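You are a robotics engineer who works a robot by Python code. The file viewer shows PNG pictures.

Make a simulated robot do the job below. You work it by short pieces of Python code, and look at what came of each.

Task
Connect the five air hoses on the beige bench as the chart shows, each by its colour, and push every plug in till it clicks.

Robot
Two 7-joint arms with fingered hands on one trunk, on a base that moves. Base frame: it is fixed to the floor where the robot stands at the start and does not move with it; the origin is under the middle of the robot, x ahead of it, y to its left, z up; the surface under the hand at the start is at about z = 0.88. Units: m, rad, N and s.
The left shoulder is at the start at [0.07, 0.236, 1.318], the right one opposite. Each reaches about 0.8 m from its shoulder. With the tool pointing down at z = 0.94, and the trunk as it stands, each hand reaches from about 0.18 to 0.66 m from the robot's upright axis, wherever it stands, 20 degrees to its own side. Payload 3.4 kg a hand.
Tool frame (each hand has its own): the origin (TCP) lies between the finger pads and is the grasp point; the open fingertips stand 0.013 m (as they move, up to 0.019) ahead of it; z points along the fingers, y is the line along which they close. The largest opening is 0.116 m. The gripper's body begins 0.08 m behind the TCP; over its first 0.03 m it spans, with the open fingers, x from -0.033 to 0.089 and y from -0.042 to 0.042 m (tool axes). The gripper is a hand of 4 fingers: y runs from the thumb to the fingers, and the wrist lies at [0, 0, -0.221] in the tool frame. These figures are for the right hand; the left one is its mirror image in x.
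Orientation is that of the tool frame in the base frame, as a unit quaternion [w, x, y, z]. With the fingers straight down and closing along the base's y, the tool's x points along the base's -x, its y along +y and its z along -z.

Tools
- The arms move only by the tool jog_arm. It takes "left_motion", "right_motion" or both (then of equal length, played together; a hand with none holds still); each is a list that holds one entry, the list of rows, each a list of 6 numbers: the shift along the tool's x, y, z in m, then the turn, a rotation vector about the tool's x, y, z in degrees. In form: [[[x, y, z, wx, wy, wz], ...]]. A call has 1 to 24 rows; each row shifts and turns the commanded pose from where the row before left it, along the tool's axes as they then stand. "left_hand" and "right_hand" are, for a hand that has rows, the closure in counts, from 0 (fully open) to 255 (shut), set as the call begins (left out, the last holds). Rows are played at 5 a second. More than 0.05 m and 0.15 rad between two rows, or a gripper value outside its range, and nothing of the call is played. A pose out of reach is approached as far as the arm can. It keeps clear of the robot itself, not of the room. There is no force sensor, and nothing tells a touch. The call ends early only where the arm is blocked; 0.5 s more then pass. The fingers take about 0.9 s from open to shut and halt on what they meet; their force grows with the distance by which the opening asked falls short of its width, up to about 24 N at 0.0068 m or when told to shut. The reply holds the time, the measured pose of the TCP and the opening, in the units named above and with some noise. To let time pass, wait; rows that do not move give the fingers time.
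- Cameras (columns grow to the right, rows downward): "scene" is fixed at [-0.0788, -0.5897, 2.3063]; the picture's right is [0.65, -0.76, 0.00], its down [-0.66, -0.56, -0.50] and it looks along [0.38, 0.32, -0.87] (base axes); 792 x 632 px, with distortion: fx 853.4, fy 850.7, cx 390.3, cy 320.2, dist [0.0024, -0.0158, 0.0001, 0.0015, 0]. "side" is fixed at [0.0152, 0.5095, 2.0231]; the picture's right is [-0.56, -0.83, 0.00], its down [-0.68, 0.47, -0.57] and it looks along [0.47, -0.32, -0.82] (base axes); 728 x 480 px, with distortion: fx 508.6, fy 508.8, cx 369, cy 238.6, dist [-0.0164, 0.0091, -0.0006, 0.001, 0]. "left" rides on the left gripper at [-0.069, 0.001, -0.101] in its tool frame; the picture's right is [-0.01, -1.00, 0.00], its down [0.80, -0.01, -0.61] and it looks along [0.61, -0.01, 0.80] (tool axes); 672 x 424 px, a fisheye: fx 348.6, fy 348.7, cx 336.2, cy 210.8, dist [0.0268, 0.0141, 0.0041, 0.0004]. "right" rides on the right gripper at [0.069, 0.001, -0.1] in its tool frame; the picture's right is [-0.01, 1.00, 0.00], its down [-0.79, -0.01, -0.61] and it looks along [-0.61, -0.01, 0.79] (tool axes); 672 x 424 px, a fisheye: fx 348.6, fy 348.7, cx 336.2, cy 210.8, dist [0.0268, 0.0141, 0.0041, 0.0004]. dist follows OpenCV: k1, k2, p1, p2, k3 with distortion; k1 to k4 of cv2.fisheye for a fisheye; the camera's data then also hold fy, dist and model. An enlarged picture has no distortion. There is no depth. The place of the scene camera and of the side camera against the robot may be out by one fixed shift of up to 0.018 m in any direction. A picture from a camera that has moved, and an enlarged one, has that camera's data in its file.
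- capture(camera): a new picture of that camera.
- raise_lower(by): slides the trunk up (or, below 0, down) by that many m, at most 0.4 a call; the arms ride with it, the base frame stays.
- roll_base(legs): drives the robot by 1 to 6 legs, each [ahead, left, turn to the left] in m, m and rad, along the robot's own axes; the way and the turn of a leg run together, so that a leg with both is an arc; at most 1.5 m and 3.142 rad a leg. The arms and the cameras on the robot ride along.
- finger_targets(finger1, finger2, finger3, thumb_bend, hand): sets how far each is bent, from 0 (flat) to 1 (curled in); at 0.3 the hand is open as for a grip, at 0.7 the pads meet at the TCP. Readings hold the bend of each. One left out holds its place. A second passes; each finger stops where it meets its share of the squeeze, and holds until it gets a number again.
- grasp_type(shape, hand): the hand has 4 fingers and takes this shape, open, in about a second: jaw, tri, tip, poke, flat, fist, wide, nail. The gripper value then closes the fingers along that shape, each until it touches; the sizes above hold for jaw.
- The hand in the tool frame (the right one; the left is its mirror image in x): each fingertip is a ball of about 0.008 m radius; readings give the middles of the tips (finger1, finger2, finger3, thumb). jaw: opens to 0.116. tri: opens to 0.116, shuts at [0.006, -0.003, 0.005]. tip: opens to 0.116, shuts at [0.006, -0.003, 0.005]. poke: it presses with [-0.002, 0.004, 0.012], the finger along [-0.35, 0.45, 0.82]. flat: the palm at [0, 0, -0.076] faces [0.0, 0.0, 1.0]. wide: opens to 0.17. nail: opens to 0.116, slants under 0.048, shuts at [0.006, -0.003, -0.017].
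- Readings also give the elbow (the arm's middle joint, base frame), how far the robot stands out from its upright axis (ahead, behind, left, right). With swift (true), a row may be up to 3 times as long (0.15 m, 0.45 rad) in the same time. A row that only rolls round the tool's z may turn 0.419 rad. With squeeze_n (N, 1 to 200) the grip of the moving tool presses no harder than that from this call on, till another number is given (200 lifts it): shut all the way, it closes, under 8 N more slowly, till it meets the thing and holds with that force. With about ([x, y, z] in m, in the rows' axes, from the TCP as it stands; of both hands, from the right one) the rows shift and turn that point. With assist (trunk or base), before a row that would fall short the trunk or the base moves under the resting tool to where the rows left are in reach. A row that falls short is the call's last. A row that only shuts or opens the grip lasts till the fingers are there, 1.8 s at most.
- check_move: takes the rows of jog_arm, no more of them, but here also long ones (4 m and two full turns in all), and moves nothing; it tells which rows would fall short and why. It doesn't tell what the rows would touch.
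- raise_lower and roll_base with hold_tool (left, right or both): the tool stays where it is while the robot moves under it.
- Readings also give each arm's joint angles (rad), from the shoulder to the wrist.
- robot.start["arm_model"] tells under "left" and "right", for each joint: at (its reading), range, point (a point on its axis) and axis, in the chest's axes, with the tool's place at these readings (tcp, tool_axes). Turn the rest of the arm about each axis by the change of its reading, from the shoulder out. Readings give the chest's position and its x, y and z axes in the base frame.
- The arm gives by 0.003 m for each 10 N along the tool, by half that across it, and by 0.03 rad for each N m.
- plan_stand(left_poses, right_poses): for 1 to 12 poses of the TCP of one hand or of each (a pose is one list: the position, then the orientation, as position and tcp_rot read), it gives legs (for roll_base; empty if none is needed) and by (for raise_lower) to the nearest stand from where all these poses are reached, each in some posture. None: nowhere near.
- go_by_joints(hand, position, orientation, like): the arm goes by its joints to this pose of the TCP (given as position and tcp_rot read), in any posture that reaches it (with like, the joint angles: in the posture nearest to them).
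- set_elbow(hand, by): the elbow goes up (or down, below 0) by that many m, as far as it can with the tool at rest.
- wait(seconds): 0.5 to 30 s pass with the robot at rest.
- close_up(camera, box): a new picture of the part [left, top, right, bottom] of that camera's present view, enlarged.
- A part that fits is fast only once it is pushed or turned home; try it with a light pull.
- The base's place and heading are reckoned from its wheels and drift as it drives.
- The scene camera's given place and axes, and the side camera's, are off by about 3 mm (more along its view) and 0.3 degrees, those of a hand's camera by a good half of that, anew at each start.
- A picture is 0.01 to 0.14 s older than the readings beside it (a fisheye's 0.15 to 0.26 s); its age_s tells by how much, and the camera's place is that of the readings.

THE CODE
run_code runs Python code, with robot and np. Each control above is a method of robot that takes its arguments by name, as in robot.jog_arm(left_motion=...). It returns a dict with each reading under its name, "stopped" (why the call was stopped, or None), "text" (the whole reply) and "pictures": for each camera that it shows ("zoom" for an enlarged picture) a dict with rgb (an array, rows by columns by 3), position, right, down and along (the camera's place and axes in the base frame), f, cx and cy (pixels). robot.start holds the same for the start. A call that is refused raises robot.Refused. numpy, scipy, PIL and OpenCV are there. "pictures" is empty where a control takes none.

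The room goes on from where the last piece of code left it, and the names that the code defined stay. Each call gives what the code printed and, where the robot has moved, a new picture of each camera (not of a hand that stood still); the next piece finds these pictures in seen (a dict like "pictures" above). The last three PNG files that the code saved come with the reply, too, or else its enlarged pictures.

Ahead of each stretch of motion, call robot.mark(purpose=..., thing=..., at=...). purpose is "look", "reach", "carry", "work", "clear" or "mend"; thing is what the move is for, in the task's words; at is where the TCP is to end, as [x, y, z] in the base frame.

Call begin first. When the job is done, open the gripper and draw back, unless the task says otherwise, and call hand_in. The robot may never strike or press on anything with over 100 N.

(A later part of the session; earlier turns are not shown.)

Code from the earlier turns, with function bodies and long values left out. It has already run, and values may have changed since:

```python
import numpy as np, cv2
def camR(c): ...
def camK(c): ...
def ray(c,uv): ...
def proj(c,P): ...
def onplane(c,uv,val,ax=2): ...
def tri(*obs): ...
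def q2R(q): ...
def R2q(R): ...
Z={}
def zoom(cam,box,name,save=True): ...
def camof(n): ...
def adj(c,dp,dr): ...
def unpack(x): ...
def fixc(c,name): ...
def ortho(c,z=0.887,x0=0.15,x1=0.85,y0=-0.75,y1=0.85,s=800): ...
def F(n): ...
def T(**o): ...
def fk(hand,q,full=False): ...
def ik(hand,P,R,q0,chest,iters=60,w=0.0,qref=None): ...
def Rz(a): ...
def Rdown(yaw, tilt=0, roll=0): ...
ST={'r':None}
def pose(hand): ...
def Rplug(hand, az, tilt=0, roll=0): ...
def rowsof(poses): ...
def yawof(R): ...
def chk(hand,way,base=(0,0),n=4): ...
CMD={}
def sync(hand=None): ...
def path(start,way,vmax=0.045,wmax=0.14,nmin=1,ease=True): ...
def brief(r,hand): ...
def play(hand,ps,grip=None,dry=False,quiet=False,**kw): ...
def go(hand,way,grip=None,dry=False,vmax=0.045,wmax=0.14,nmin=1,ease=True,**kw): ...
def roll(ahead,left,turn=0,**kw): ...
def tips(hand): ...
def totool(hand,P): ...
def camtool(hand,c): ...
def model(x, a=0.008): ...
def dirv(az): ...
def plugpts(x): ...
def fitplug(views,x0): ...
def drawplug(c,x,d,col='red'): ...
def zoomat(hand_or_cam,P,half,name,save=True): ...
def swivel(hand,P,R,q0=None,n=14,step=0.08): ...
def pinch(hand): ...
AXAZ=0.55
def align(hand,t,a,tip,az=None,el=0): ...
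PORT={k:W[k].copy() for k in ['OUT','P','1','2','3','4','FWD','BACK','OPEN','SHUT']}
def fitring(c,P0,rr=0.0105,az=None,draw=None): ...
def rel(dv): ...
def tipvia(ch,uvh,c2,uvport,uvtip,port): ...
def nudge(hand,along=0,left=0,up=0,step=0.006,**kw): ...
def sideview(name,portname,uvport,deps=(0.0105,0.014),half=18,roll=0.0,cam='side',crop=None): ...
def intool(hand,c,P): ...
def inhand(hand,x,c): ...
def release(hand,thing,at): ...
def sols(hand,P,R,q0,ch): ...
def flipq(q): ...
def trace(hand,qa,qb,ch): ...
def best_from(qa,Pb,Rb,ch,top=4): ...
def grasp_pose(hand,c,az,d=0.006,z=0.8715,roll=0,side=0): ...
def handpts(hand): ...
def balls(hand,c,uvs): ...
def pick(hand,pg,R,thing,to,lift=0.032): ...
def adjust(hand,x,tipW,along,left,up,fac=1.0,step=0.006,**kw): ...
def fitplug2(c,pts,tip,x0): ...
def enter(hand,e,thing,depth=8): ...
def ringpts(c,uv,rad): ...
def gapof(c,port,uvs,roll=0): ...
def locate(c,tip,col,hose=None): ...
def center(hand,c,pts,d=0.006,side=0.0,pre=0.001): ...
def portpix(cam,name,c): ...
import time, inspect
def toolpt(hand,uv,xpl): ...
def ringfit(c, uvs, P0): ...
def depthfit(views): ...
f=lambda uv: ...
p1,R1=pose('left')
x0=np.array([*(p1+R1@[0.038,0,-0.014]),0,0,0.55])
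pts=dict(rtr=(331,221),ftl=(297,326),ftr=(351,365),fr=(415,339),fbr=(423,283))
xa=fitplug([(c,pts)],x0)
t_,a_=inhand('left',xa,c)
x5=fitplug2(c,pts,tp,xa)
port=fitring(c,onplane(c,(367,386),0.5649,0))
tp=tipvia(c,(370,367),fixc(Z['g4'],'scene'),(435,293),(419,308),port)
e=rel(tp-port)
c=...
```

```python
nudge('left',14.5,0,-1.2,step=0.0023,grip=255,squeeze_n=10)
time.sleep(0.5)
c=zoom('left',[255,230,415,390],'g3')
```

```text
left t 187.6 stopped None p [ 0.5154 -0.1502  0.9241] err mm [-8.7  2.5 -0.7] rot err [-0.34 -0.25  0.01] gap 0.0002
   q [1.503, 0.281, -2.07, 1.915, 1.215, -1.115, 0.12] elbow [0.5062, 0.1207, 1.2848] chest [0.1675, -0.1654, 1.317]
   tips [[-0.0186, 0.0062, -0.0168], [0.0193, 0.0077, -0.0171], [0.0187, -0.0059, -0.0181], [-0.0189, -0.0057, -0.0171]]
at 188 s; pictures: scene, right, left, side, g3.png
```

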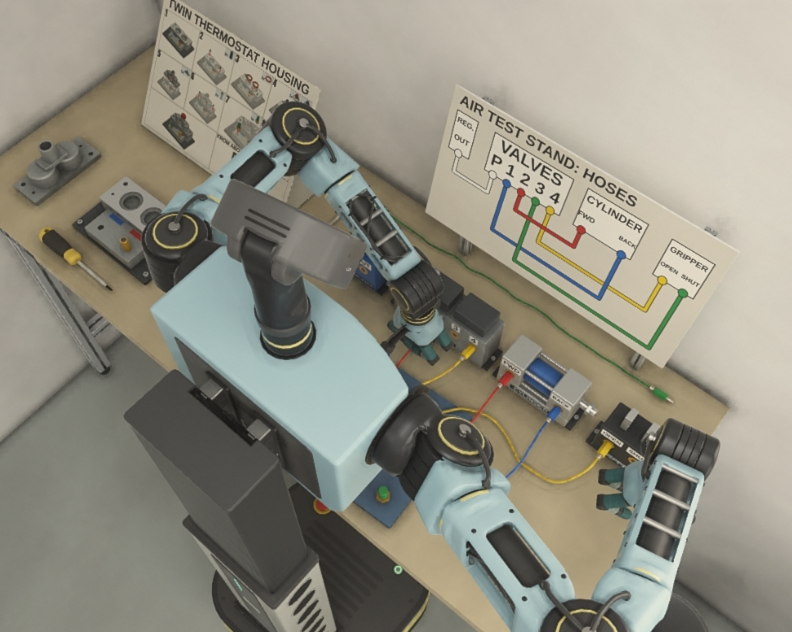

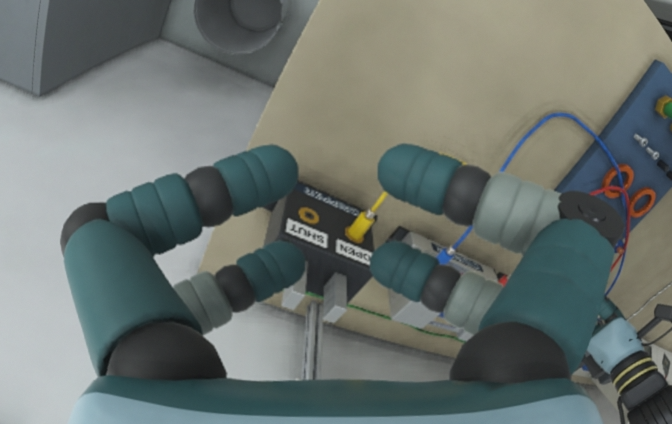

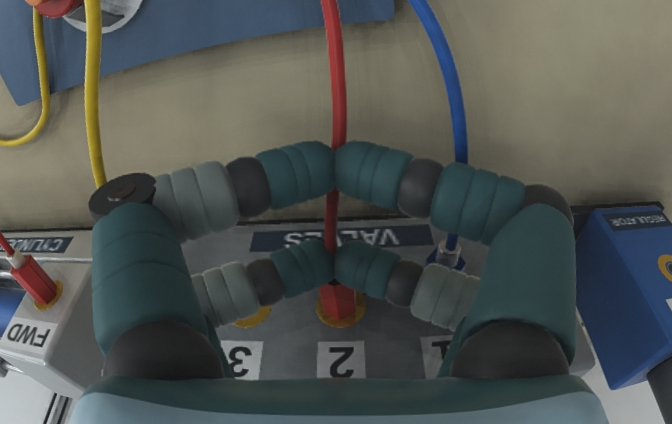

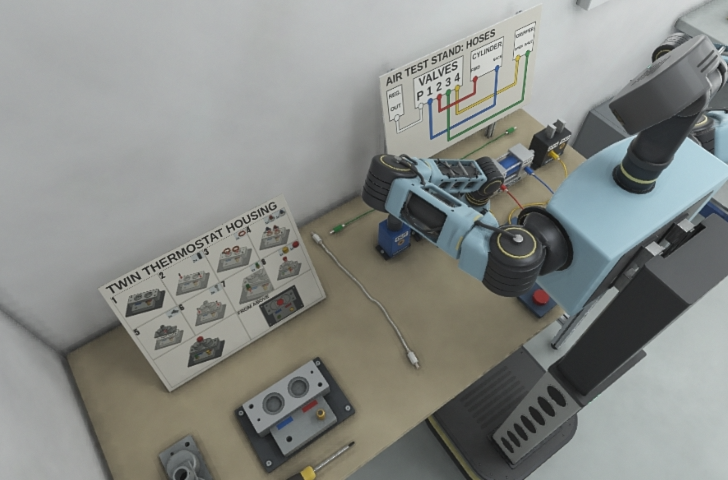

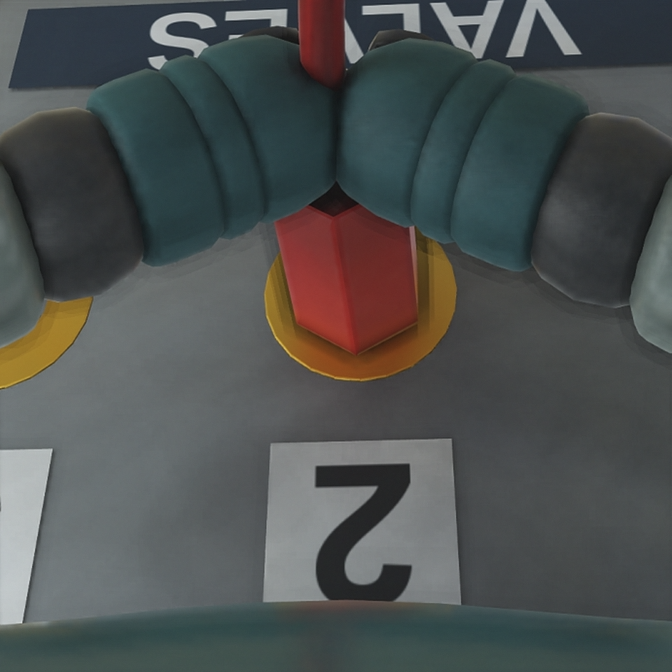

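```python
c=Z['g3']
port=fitring(c,onplane(c,(360,295),0.5649,0))
g=gapof(c,port,dict(tl=(296,323),tr=(356,354),r=(417,322)),roll=np.radians(32)); print(g)
if np.mean(g)<0.8:
    robot.mark(purpose="work", thing="red plug in port 2: light pull test", at=[0.511,-0.1502,0.924])
    nudge('left',-12.5,0,0.5,step=0.004)
    time.sleep(0.6)
    c=zoom('left',[255,230,415,390],'g3')
```

```text
ring [ 0.5642 -0.1522  0.9396] inl 85 / 104 uv [359.4934 290.9169]
[-0.2, 0.0, 0.0]
left t 189.1 stopped None p [ 0.5115 -0.1501  0.9245] err mm [-0.1  2.7 -0.8] rot err [-0.33 -0.13  0.01] gap 0.0002
   q [1.501, 0.284, -2.068, 1.943, 1.201, -1.126, 0.148] elbow [0.5089, 0.1217, 1.2888] chest [0.172, -0.1676, 1.317]
   tips [[-0.0186, 0.0062, -0.0168], [0.019, 0.0056, -0.0166], [0.0192, -0.0056, -0.0175], [-0.0189, -0.0057, -0.0171]]
at 189 s; pictures: scene, right, side, g3.png
```

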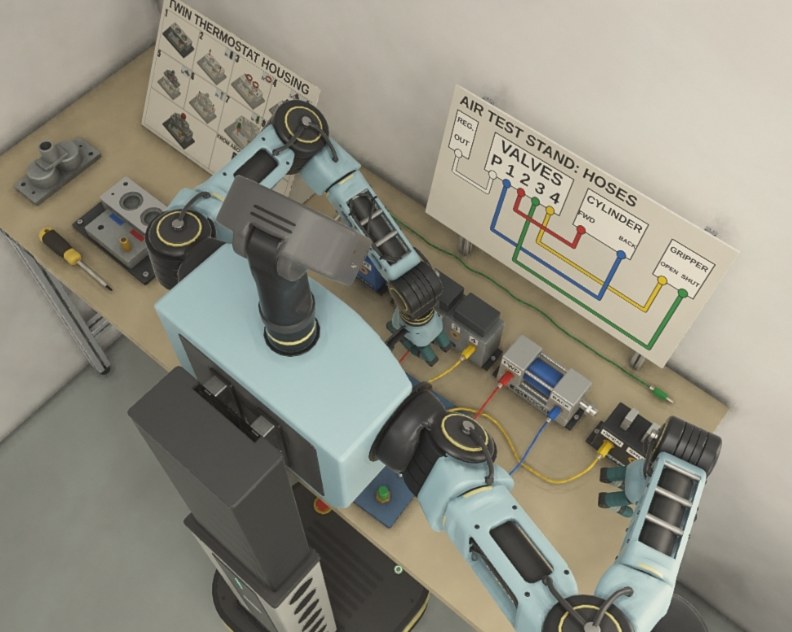

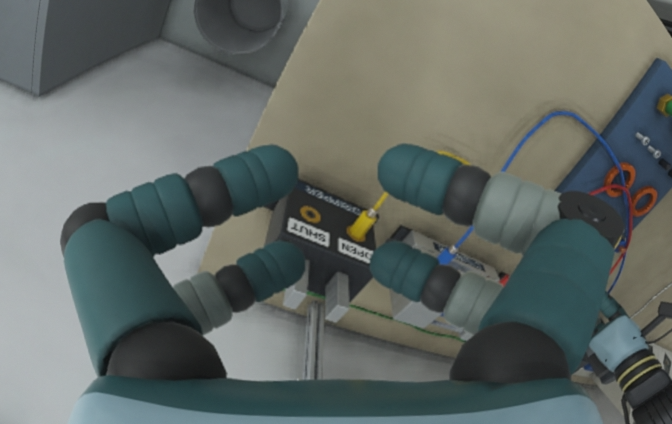

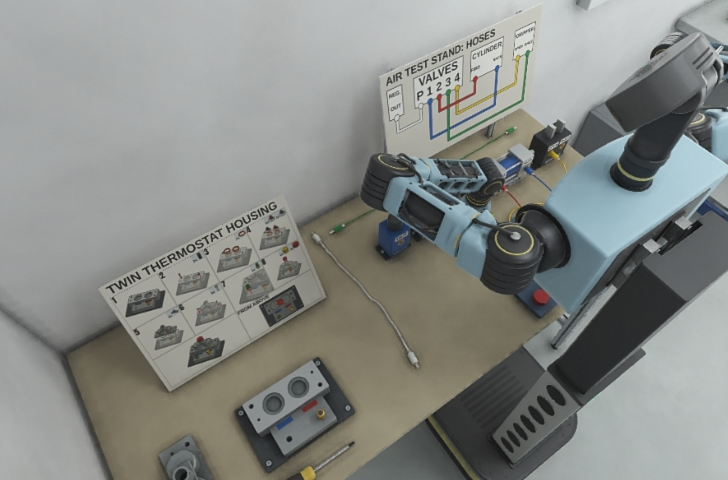

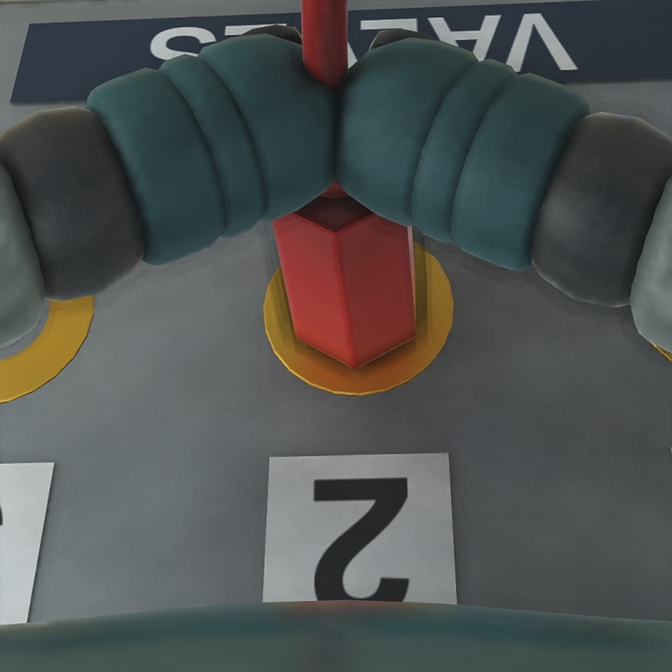

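```python
zoomat('side',np.array([0.72,0.06,0.90]),60,'g5'); zoomat('side',np.array([0.726,0.11,0.886]),22,'g6'); zoomat('scene',np.array([0.72,-0.35,0.89]),130,'g4')
```

```text
at 189 s; pictures: g5.png, g6.png, g4.png
```

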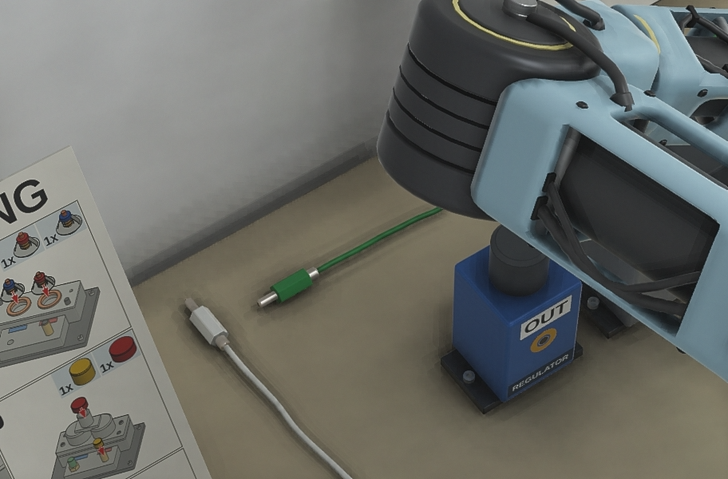

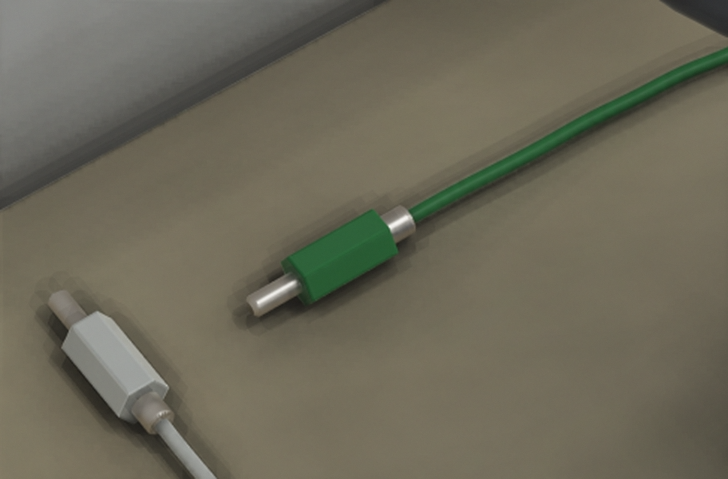

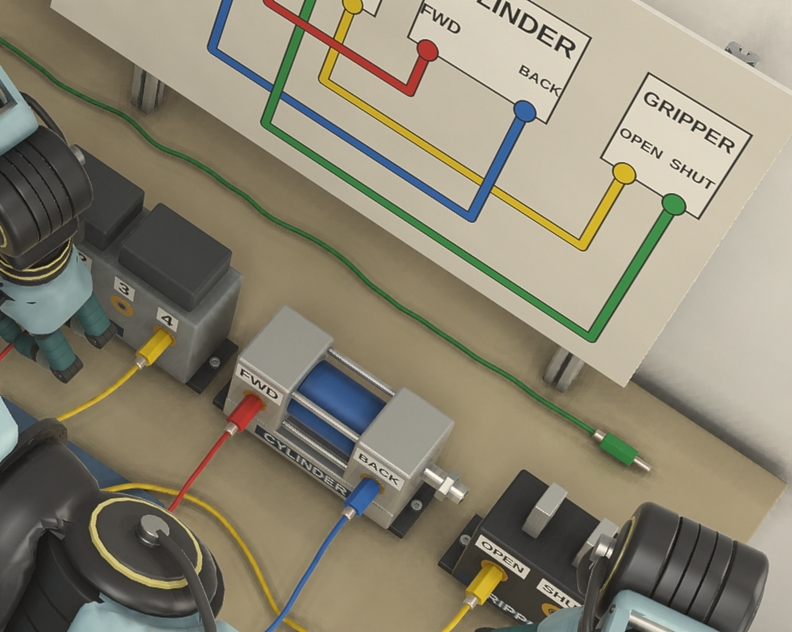

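```python
cs=fixc(Z['g6'],'side')
cenG,azG=locate(cs,(254,305),(410,219))
print('hose',[onplane(cs,u,0.883).round(4) for u in [(470,189),(540,150),(620,107),(720,58)]])
print('back edge',onplane(cs,(0,209),0.8795),onplane(cs,(388,0),0.8795),'wall?',onplane(cs,(0,188),0.8795))
pbG,RbG=grasp_pose('left',cenG+[-0.001,0.002,0],azG,d=0.006); print(pbG)
print(np.round(Rplug('left',0,30),2))
from scipy.spatial.transform import Rotation as Rot
def coarse(hand,way,start=None):
    p,R=CMD[hand] if start is None else start; rows=[]
    for q,S in way:
        rows.append([*map(float,R.T@(np.array(q)-p)),*map(float,np.degrees(Rot.from_matrix(R.T@S).as_rotvec()))]); p,R=np.array(q),S
    r=robot.check_move(**{hand+'_motion':[rows]}); return r['text'].split('\n')[0]
p0,R0=CMD['left']
wayG=[(p0+[0,0,0.03],R0),(np.array([0.515,-0.11,1.02]),Rplug('left',8)),(np.array([0.60,0.06,1.06]),Rplug('left',55)),(pbG+[-0.012,0.01,0.11],Rplug('left',azG-3)),(pbG+[0,0,0.034],RbG)]
print(coarse('left',wayG+[(pbG,RbG)]))
for P,az in [((0.423,-0.02),64),((0.45,0.0),90),((0.48,0.045),60),((0.42,-0.06),120),((0.45,0.02),30)]:
    print(P,az,coarse('right',[(np.array([0.42,-0.3,1.05]),Rplug('right',(az+30)/2)),(np.array([*P,0.92]),Rplug('right',az)),(np.array([*P,0.871]),Rplug('right',az))]))
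```

```text
centre [0.7258 0.1186 0.886 ] az 90.2 len 0.0469
hose [array([0.727 , 0.0795, 0.883 ]), array([0.7272, 0.0579, 0.883 ]), array([0.727 , 0.0331, 0.883 ]), array([0.7254, 0.0027, 0.883 ])]
back edge [0.7922 0.1808 0.8795] [0.7929 0.0621 0.8795] wall? [0.7979 0.1774 0.8795]
[0.725  0.0826 0.8715]
[[ 0.87 -0.    0.5 ]
 [-0.   -1.   -0.  ]
 [ 0.5   0.   -0.87]]
every row is in reach
(0.423, -0.02) 64 right hand would fall short: row 1, 2, 3 (row 1: joint 4 at its end (1 is at the shoulder); short by 0.238 m and 0.209 rad; the last pose is in reach with the trunk moved by -0.15 m; with assist the robot looks for a place from which the rows are in reach)
(0.45, 0.0) 90 right hand would fall short: row 1, 2, 3 (row 1: joint 4 at its end (1 is at the shoulder); short by 0.238 m and 0.401 rad; the last pose is in reach with the trunk moved by -0.4 m; with assist the robot looks for a place from which the rows are in reach)
(0.48, 0.045) 60 right hand would fall short: row 1, 2, 3 (row 1: joint 4 at its end (1 is at the shoulder); short by 0.238 m and 0.192 rad; no clear posture reaches the last pose from here; it does with the base 0.071 m ahead and 0.071 to the left; with assist the robot looks for a place from which the rows are in reach)
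(0.42, -0.06) 120 right hand would fall short: row 1, 2, 3 (row 1: joint 4 at its end (1 is at the shoulder); short by 0.238 m and 0.576 rad; another posture of the arm reaches the last pose; with assist the robot looks for a place from which the rows are in reach)
(0.45, 0.02) 30 right hand would fall short: row 1, 2, 3 (row 1: joint 4 at its end (1 is at the shoulder); short by 0.238 m and 0.0 rad; the last pose is in reach with the trunk moved by -0.2 m; with assist the robot looks for a place from which the rows are in reach)
at 189 s; pictures: scene, side
```

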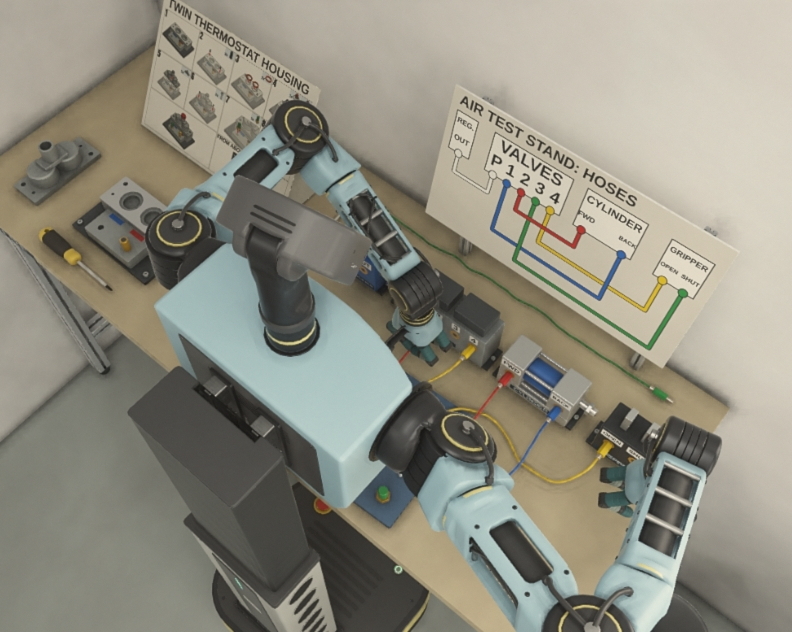

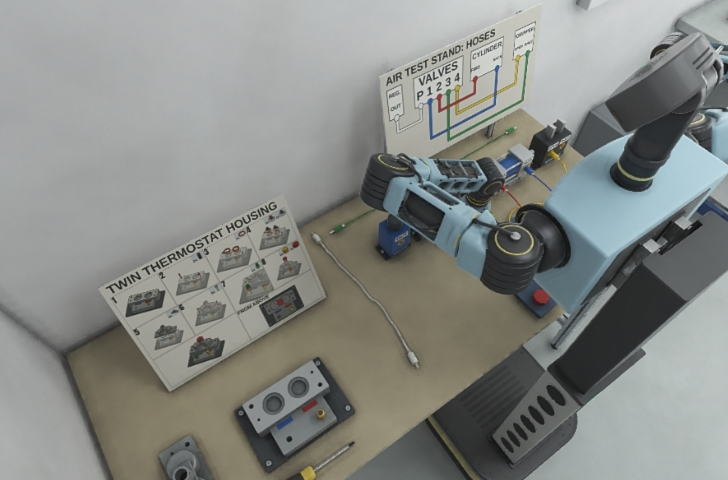

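```python
ppG,RRG=align('left',np.array([0.065,-0.001,-0.011]),np.array([0.998,-0.01,0.06]),PORT['3']-0.012*dirv(AXAZ))
def W(x,y,z,az,tilt): return (np.array([x,y,z]),Rplug('left',az,tilt))
up=[W(0.718,0.13,0.99,88,0),W(0.705,0.15,1.18,60,20),W(0.71,0.16,1.38,20,55),W(0.70,0.16,1.53,0,70),W(0.58,0.15,1.545,-25,70),W(0.47,0.09,1.535,-55,70)]
dn=[W(0.46,0.0,1.47,-55,65),W(0.47,-0.12,1.33,-45,45),W(0.485,-0.20,1.13,-15,15),(ppG+[-0.003,0,0.07],RRG),(ppG,RRG)]
print(coarse('left',wayG[1:]+[(pbG,RbG)]+up+dn))
q=np.array(ST['r']['left_joint angles']); ch=np.array(ST['r']['chest position'])
last=CMD['left']
for (P,R) in wayG+[(pbG,RbG)]+up+dn:
    for s in np.linspace(0.2,1,5):
        Pi=last[0]+(P-last[0])*s; Ri=last[1]@Rot.from_rotvec(Rot.from_matrix(last[1].T@R).as_rotvec()*s).as_matrix()
        q,err,el=ik('left',Pi,Ri,q,ch)
    last=(P,R); print(P.round(3),q.round(2),round(float(err),4),el.round(2),'wrist',(P-0.221*R[:,2]).round(2))
```

```text
left hand would fall short: row 13, 14, 15, 16 (row 13: joint 4 at its end (1 is at the shoulder); short by 0.093 m and 0.192 rad; another posture of the arm reaches the last pose; with assist the robot looks for a place from which the rows are in reach)
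[ 0.512 -0.153  0.955] [ 1.56  0.3  -2.02  1.98  1.28 -1.17  0.12] 0.0001 [0.51 0.13 1.3 ] wrist [ 0.49 -0.15  1.18]
[ 0.515 -0.11   1.02 ] [ 1.68  0.51 -1.92  2.1   1.5  -1.26  0.15] 0.0 [0.49 0.18 1.33] wrist [ 0.52 -0.11  1.24]
[0.6  0.06 1.06] [ 1.8   1.01 -1.95  1.99  1.61 -1.35  0.34] 0.0 [0.4  0.28 1.35] wrist [0.6  0.06 1.28]
[0.713 0.093 0.982] [ 1.58  0.72 -1.96  1.33  1.67 -1.2   0.54] 0.0 [0.46 0.23 1.31] wrist [0.71 0.09 1.2 ]
[0.725 0.083 0.906] [ 1.41  0.57 -1.97  1.09  1.68 -1.08  0.53] 0.0 [0.48 0.19 1.27] wrist [0.72 0.08 1.13]
[0.725 0.083 0.872] [ 1.33  0.51 -1.97  0.98  1.69 -1.03  0.48] 0.0001 [0.48 0.18 1.25] wrist [0.72 0.08 1.09]
[0.718 0.13  0.99 ] [ 1.59  0.77 -1.95  1.29  1.69 -1.22  0.46] 0.0 [0.45 0.24 1.31] wrist [0.72 0.13 1.21]
[0.705 0.15  1.18 ] [ 2.02  0.87 -1.95  1.64  1.51 -1.59  0.19] 0.0 [0.42 0.26 1.39] wrist [0.67 0.08 1.39]
[0.71 0.16 1.38] [ 2.38  1.15 -1.86  2.01  1.18 -1.47 -0.42] 0.0001 [0.34 0.31 1.41] wrist [0.54 0.1  1.51]
[0.7  0.16 1.53] [ 2.52  1.22 -1.69  1.84  1.37 -1.24 -0.9 ] 0.0 [0.31 0.31 1.41] wrist [0.49 0.16 1.61]
[0.58  0.15  1.545] [ 2.63  1.49 -1.53  1.91  1.91 -1.33 -1.36] 0.0 [0.26 0.34 1.36] wrist [0.39 0.24 1.62]
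[0.47  0.09  1.535] [ 2.67  1.6  -1.47  1.97  2.46 -1.41 -1.64] 0.0 [0.24 0.34 1.34] wrist [0.35 0.26 1.61]
[0.46 0.   1.47] [ 2.65  1.6  -1.49  2.32  2.38 -1.21 -1.43] 0.0 [0.25 0.34 1.34] wrist [0.35 0.16 1.56]
[ 0.47 -0.12  1.33] [ 2.53  1.02 -1.58  2.51  1.97 -1.08 -0.71] 0.0101 [0.33 0.29 1.45] wrist [ 0.36 -0.01  1.49]
[ 0.485 -0.2    1.13 ] [ 2.25  0.16 -1.92  2.18  1.77 -1.05  0.08] 0.0001 [0.46 0.08 1.48] wrist [ 0.43 -0.19  1.34]
[ 0.487 -0.195  0.994] [ 1.95 -0.01 -2.18  1.97  1.68 -0.89  0.26] 0.0 [0.5  0.04 1.4 ] wrist [ 0.47 -0.19  1.21]
[ 0.49  -0.195  0.924] [ 1.8  -0.11 -2.32  1.84  1.54 -0.79  0.32] 0.0 [0.5  0.02 1.36] wrist [ 0.48 -0.19  1.14]
at 189 s; pictures: scene, side
```

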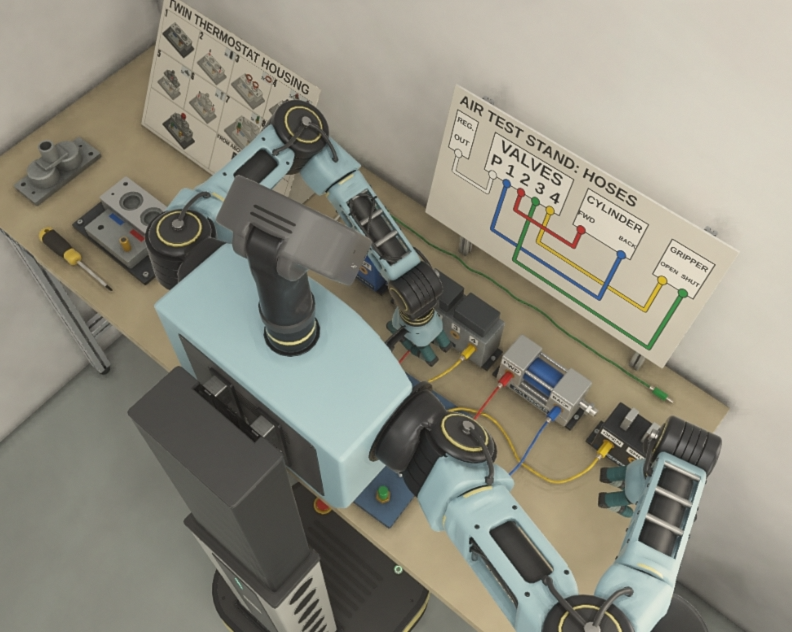

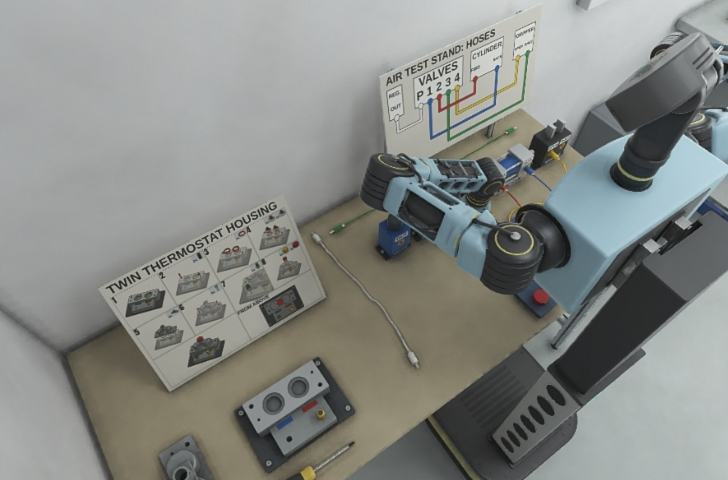

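```python
dn=[W(0.47,0.0,1.48,-70,62),W(0.51,-0.13,1.33,-70,40),W(0.505,-0.21,1.15,-30,14),(ppG+[-0.003,0,0.07],RRG),(ppG,RRG)]
print(coarse('left',wayG[1:]+[(pbG,RbG)]+up+dn))
print(robot.start['arm_model']['right']['range'])
qr=np.array(ST['r']['right_joint angles'])
for dy in (0,0.06,0.115):
  for P,az in [((0.45,-0.043),90),((0.45,0.01),90),((0.42,-0.03),60),((0.45,-0.03),120)]:
    for q0 in ([1.3,-0.2,-1.9,1.4,-1.4,1.2,0.0],):
        out=ik('right',np.array([*P,0.871]),Rplug('right',az),np.array(q0,float),ch+[0,dy,0])
        print(dy,P,az,out[0].round(2),round(float(out[1]),4),out[2].round(2))
```

```text
every row is in reach
[[-1.15192, 2.96706], [-0.40143, 2.56563], [-2.56563, 2.56563], [0.03491, 2.51327], [-2.86234, 2.86234], [-2.00713, 2.00713], [-7, 7]]
0 (0.45, -0.043) 90 [ 1.34 -0.28 -2.12  1.42 -1.74  1.06  1.81] 0.0001 [ 0.48 -0.31  1.24]
0 (0.45, 0.01) 90 [ 1.13 -0.4  -1.98  1.14 -1.86  1.22  1.68] 0.0 [ 0.45 -0.27  1.21]
0 (0.42, -0.03) 60 [ 1.3  -0.33 -2.11  1.43 -1.79  1.1   2.41] 0.0001 [ 0.48 -0.29  1.24]
0 (0.45, -0.03) 120 [ 1.33 -0.33 -2.13  1.36 -1.71  1.06  1.26] 0.0 [ 0.48 -0.29  1.24]
0.06 (0.45, -0.043) 90 [ 1.38 -0.08 -2.15  1.66 -1.84  1.05  1.87] 0.0 [ 0.5  -0.3   1.25]
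0.06 (0.45, 0.01) 90 [ 1.34 -0.26 -2.12  1.45 -1.75  1.06  1.82] 0.0002 [ 0.49 -0.25  1.24]
0.06 (0.42, -0.03) 60 [ 1.33 -0.12 -2.12  1.69 -1.9   1.1   2.48] 0.0 [ 0.5  -0.29  1.24]
0.06 (0.45, -0.03) 120 [ 1.39 -0.13 -2.15  1.62 -1.81  1.03  1.34] 0.0 [ 0.5  -0.28  1.25]
0.115 (0.45, -0.043) 90 [ 1.4   0.1  -2.18  1.84 -1.94  1.03  1.89] 0.0 [ 0.51 -0.29  1.26]
0.115 (0.45, 0.01) 90 [ 1.38 -0.07 -2.15  1.67 -1.85  1.05  1.88] 0.0 [ 0.5  -0.24  1.25]
0.115 (0.42, -0.03) 60 [ 1.34  0.07 -2.14  1.88 -2.01  1.11  2.5 ] 0.0 [ 0.5  -0.28  1.24]
0.115 (0.45, -0.03) 120 [ 1.42  0.04 -2.19  1.8  -1.9   1.01  1.38] 0.0 [ 0.51 -0.28  1.26]
at 189 s; pictures: scene, side
```

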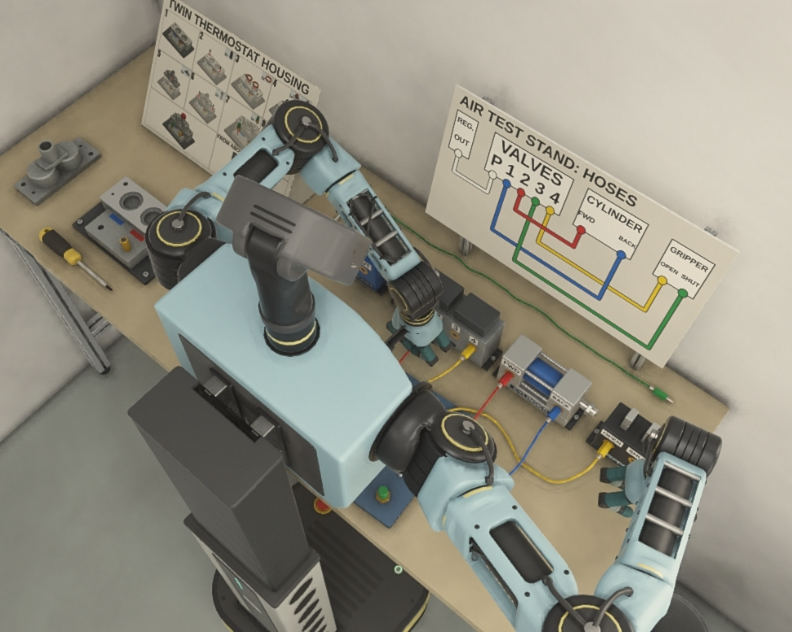

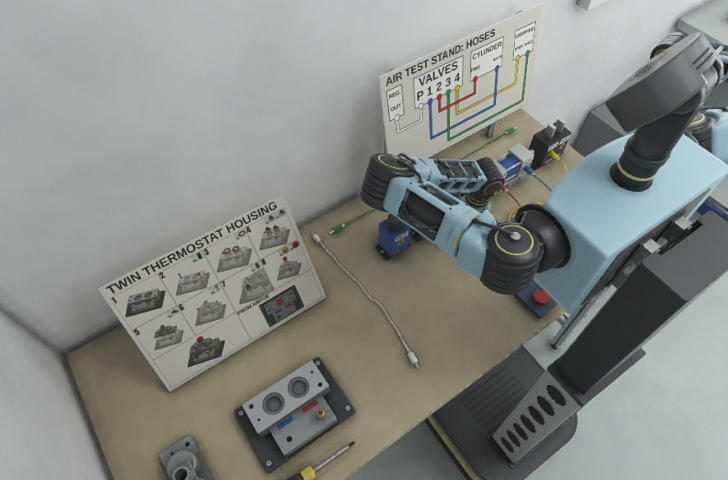

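```python
p0,R0=CMD['left']
wayG=[(p0+[0,0,0.03],R0),(np.array([0.515,-0.11,1.02]),Rplug('left',8)),(np.array([0.60,0.07,1.06]),Rplug('left',55)),(pbG+[-0.022,0.028,0.11],Rplug('left',azG-3)),(pbG+[-0.009,0.002,0.036],RbG)]
s=go('left',wayG,dry=True)
if 'every' in s:
    release('left','red hose at port 2',[0.511,-0.15,0.955])
    robot.mark(purpose="reach", thing="left green plug", at=list(map(float,pbG)))
    go('left',wayG)
    time.sleep(0.7)
    c=zoom('left',[255,150,415,310],'g2'); zoomat('scene',PORT['2']-[0.012,0,0],28,'g4'); zoomat('side',np.array([0.76,0.09,0.92]),45,'g5')
```

```text
16 rows: every row is in reach
gap 0.0227
left t 194.0 stopped None p [0.714  0.0877 0.9058] err mm [-2.   3.1 -1.7] rot err [-0.41 -0.08  0.15] gap 0.0228
   q [1.445, 0.63, -2.005, 1.206, 1.667, -1.051, 0.579] elbow [0.4714, 0.2119, 1.2773] chest [0.1726, -0.1652, 1.3162]
at 194 s; pictures: scene, left, side, g2.png, g4.png, g5.png
```

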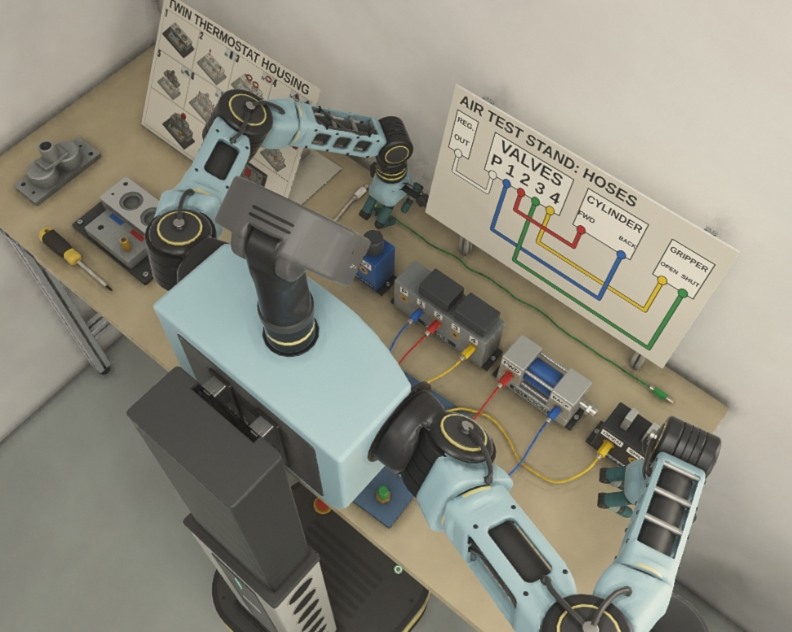

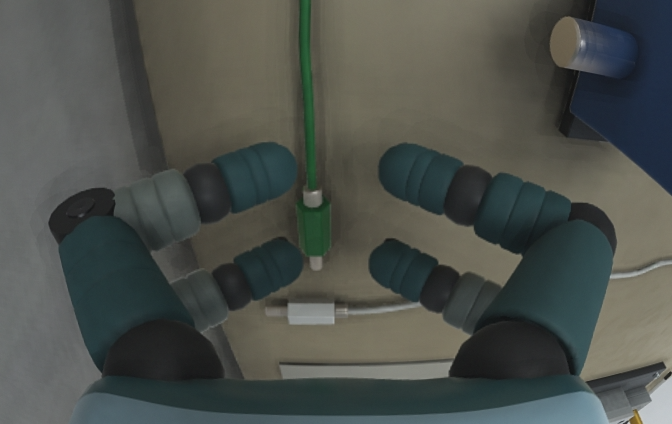

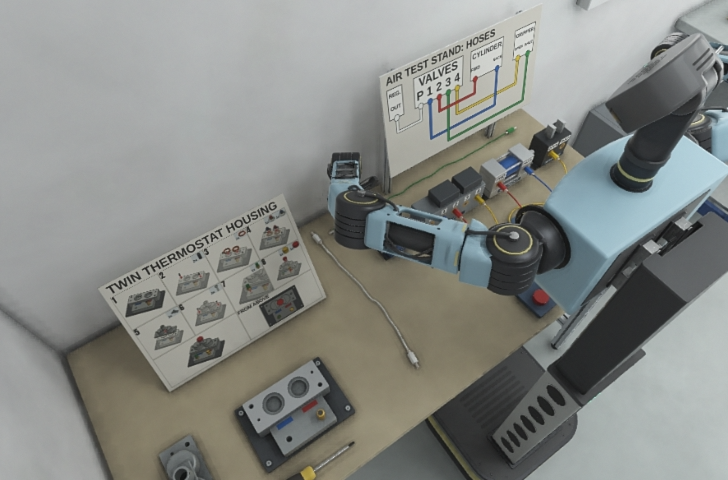

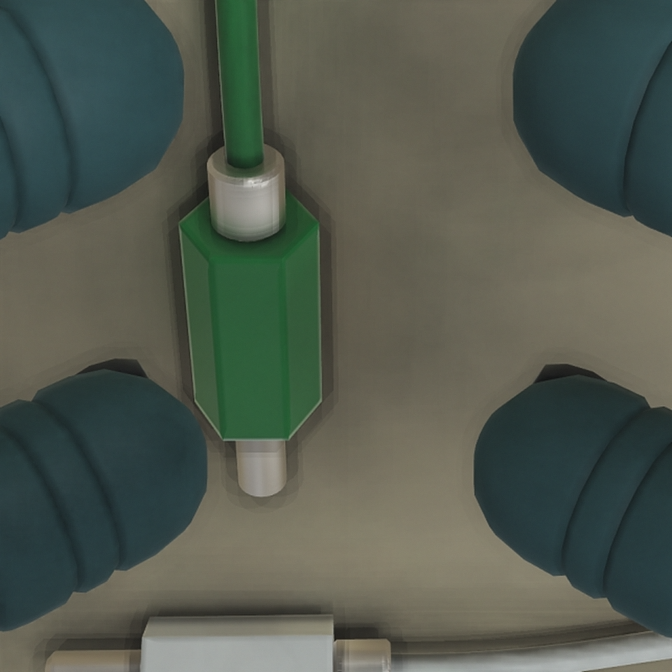

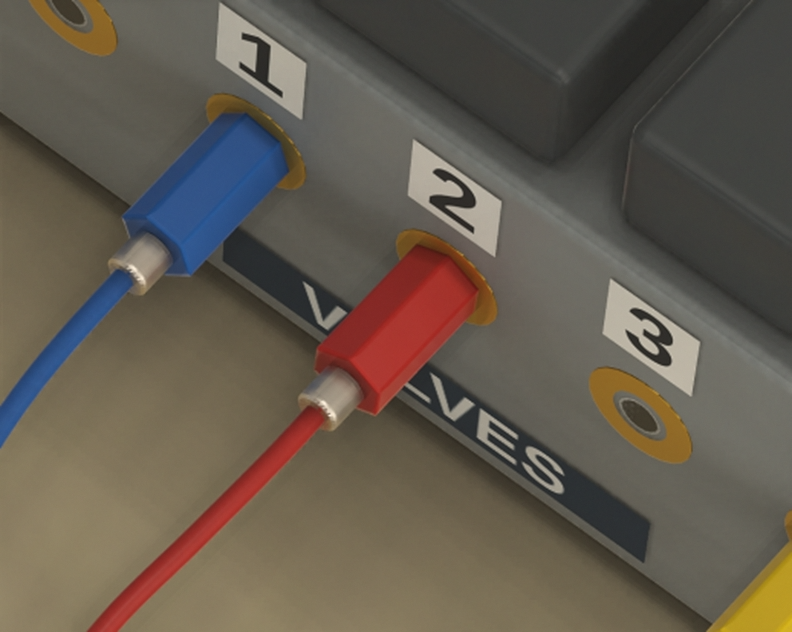

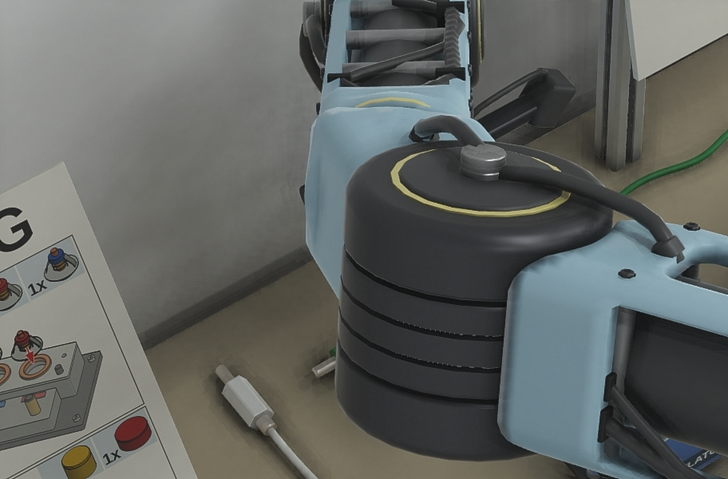

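```python
cl=robot.capture(camera='left')['pictures']['left']
ca=zoom('left',[80,0,240,160],'g1'); cs=fixc(Z['g5'],'side')
print('bench edge',onplane(cs,(146,350),0.8795),onplane(cs,(310,261),0.8795))
for xw in (0.80,0.805,0.81,0.82): print(xw,'side z',onplane(cs,(225,291),xw,0)[2].round(4))
pts=dict(rl=(180,225),rr=(319,223),rtl=(212,261),rtr=(284,259),fl=(195,401),ftl=(223,440),ftr=(288,440),fr=(322,398))
pg,R=center('left',Z['g2'],pts,d=0.006,side=0); print(pg, CMD['left'][0], pose('left')[0])
```

```text
bench edge [0.792  0.2084 0.8795] [0.793  0.1071 0.8795]
0.8 side z 0.8818
0.805 side z 0.8745
0.81 side z 0.8673
0.82 side z 0.8529
plug [0.723  0.1202 0.8847] ypr [90.7103  0.4779 -1.3832] res 1.4
size [0.0331 0.0101 0.0211] plane [0.032  0.01   0.0198]
shift [-0.0055  0.0097  0.0349]
[0.7257 0.0792 0.8726] [0.716  0.0846 0.9075] [0.714  0.0877 0.9058]
at 194 s; pictures: g1.png
```

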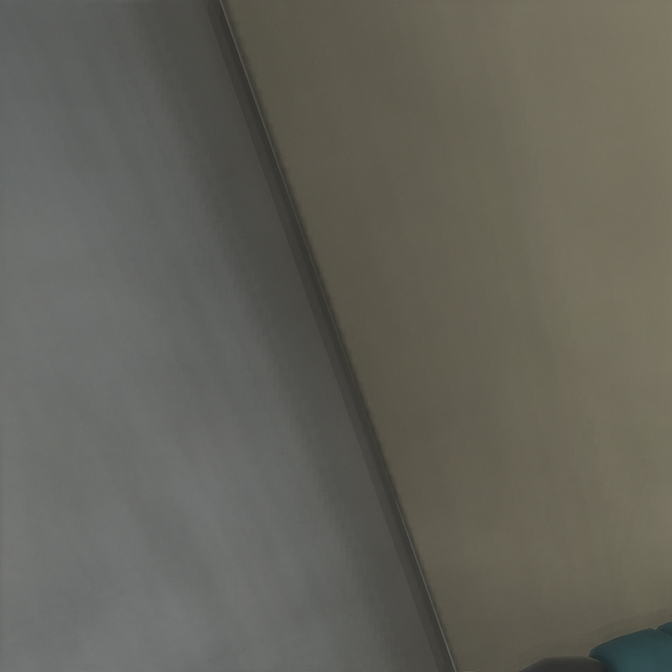

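```python
c=pick('left',pg+[-0.0008,0,-0.0003],R,'green plug to port 3',[0.505,-0.194,0.925])
```

```text
left t 195.3 stopped None p [0.7232 0.0808 0.8701] err mm [-1.7  1.6 -2.2] rot err [-0.49 -0.16  0.15] gap 0.023
   q [1.344, 0.534, -1.981, 1.035, 1.681, -1.014, 0.515] elbow [0.4799, 0.1855, 1.2508] chest [0.1728, -0.1656, 1.3163]
shut [[-0.0194, 0.0089, -0.0168], [0.0191, 0.01, -0.0185], [0.0196, -0.0099, -0.0177], [-0.0187, -0.0065, -0.0171]]
left t 197.6 stopped None p [0.723  0.0821 0.9032] err mm [-1.9  2.9 -1.1] rot err [-0.49 -0.16  0.15] gap 0.0001
   q [1.408, 0.59, -1.969, 1.134, 1.663, -1.065, 0.553] elbow [0.4771, 0.1986, 1.2666] chest [0.173, -0.1654, 1.3162]
[[-0.0188, 0.0075, -0.0166], [0.0187, 0.0072, -0.0169], [0.019, -0.0086, -0.0165], [-0.0185, -0.0056, -0.0168]]
at 198 s; pictures: scene, left, side, g3.png
```

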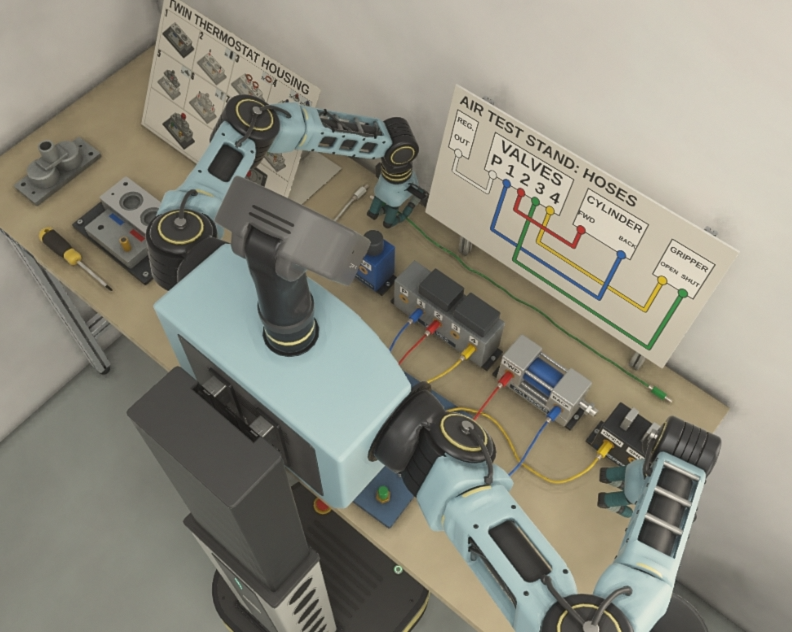

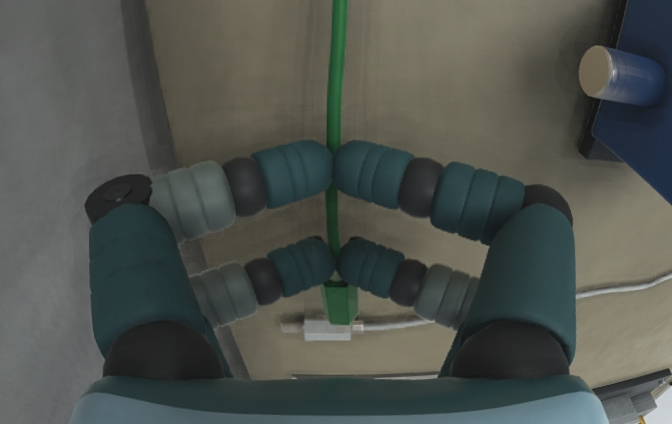

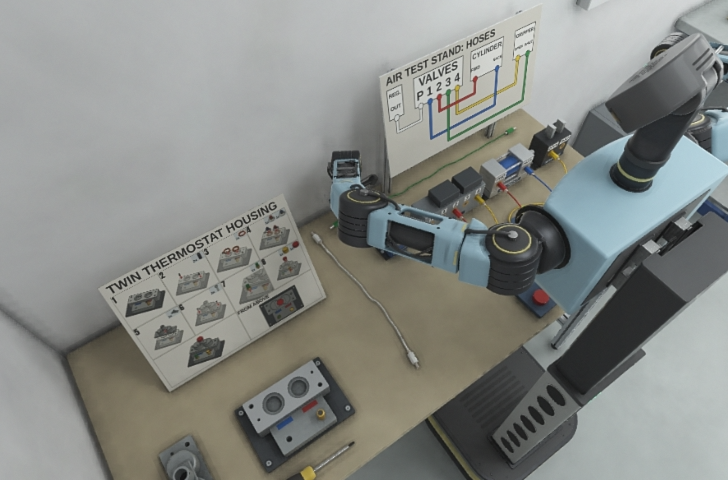

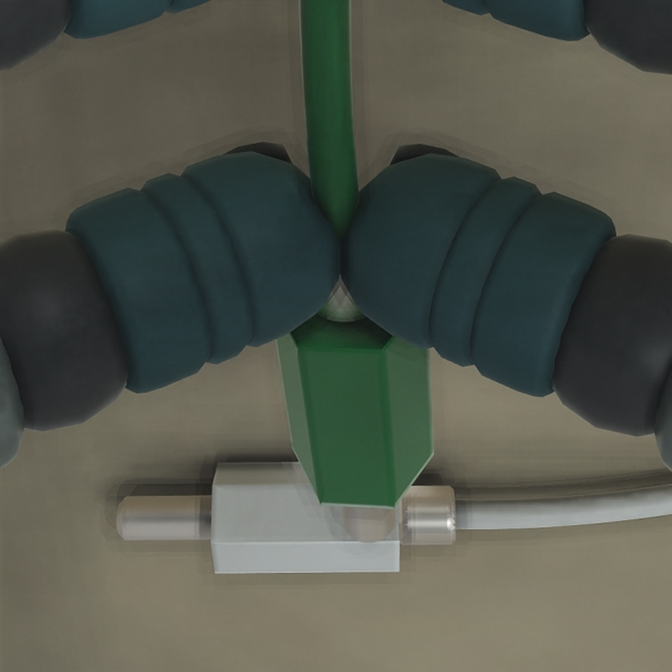

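```python
c=Z['g3']; p1,R1=pose('left')
pts=dict(rtl=(301,346),rtr=(386,349),fl=(290,443),ftl=(320,502),ftr=(393,506),fr=(433,452))
x4=fitplug([(c,pts)],np.array([*(p1+R1@[0.038,0,-0.014]),np.radians(92),0,0.]))
t_,a_=inhand('left',x4,c); print(t_,a_)
up1=[W(0.718,0.13,0.99,88,0),W(0.708,0.155,1.18,62,20),W(0.712,0.16,1.38,22,55),W(0.70,0.15,1.535,0,70)]
s=go('left',up1,dry=True,vmax=0.042)
if 'every' in s:
    robot.mark(purpose="carry", thing="green hose: draw it out from behind the blocks", at=[0.70,0.15,1.535])
    go('left',up1,vmax=0.042)
    time.sleep(0.3)
    zoomat('side',np.array([0.68,0.12,0.95]),70,'g5'); zoomat('scene',np.array([0.68,0.12,0.95]),90,'g4')
```

```text
plug [0.7206 0.1185 0.9154] ypr [93.7608  4.2278  5.4537] res 0.8
[ 0.0644 -0.0032 -0.0126] [ 0.9961 -0.06    0.0651]
19 rows: every row is in reach
left t 202.2 stopped None p [0.6978 0.1553 1.5342] err mm [-2.2  5.3 -0.8] rot err [-0.23 -0.05  0.12] gap 0.0001
   q [2.546, 1.208, -1.693, 1.857, 1.379, -1.26, -0.881] elbow [0.3118, 0.3187, 1.4181] chest [0.1723, -0.1662, 1.3171]
at 203 s; pictures: scene, left, side, g5.png, g4.png
```

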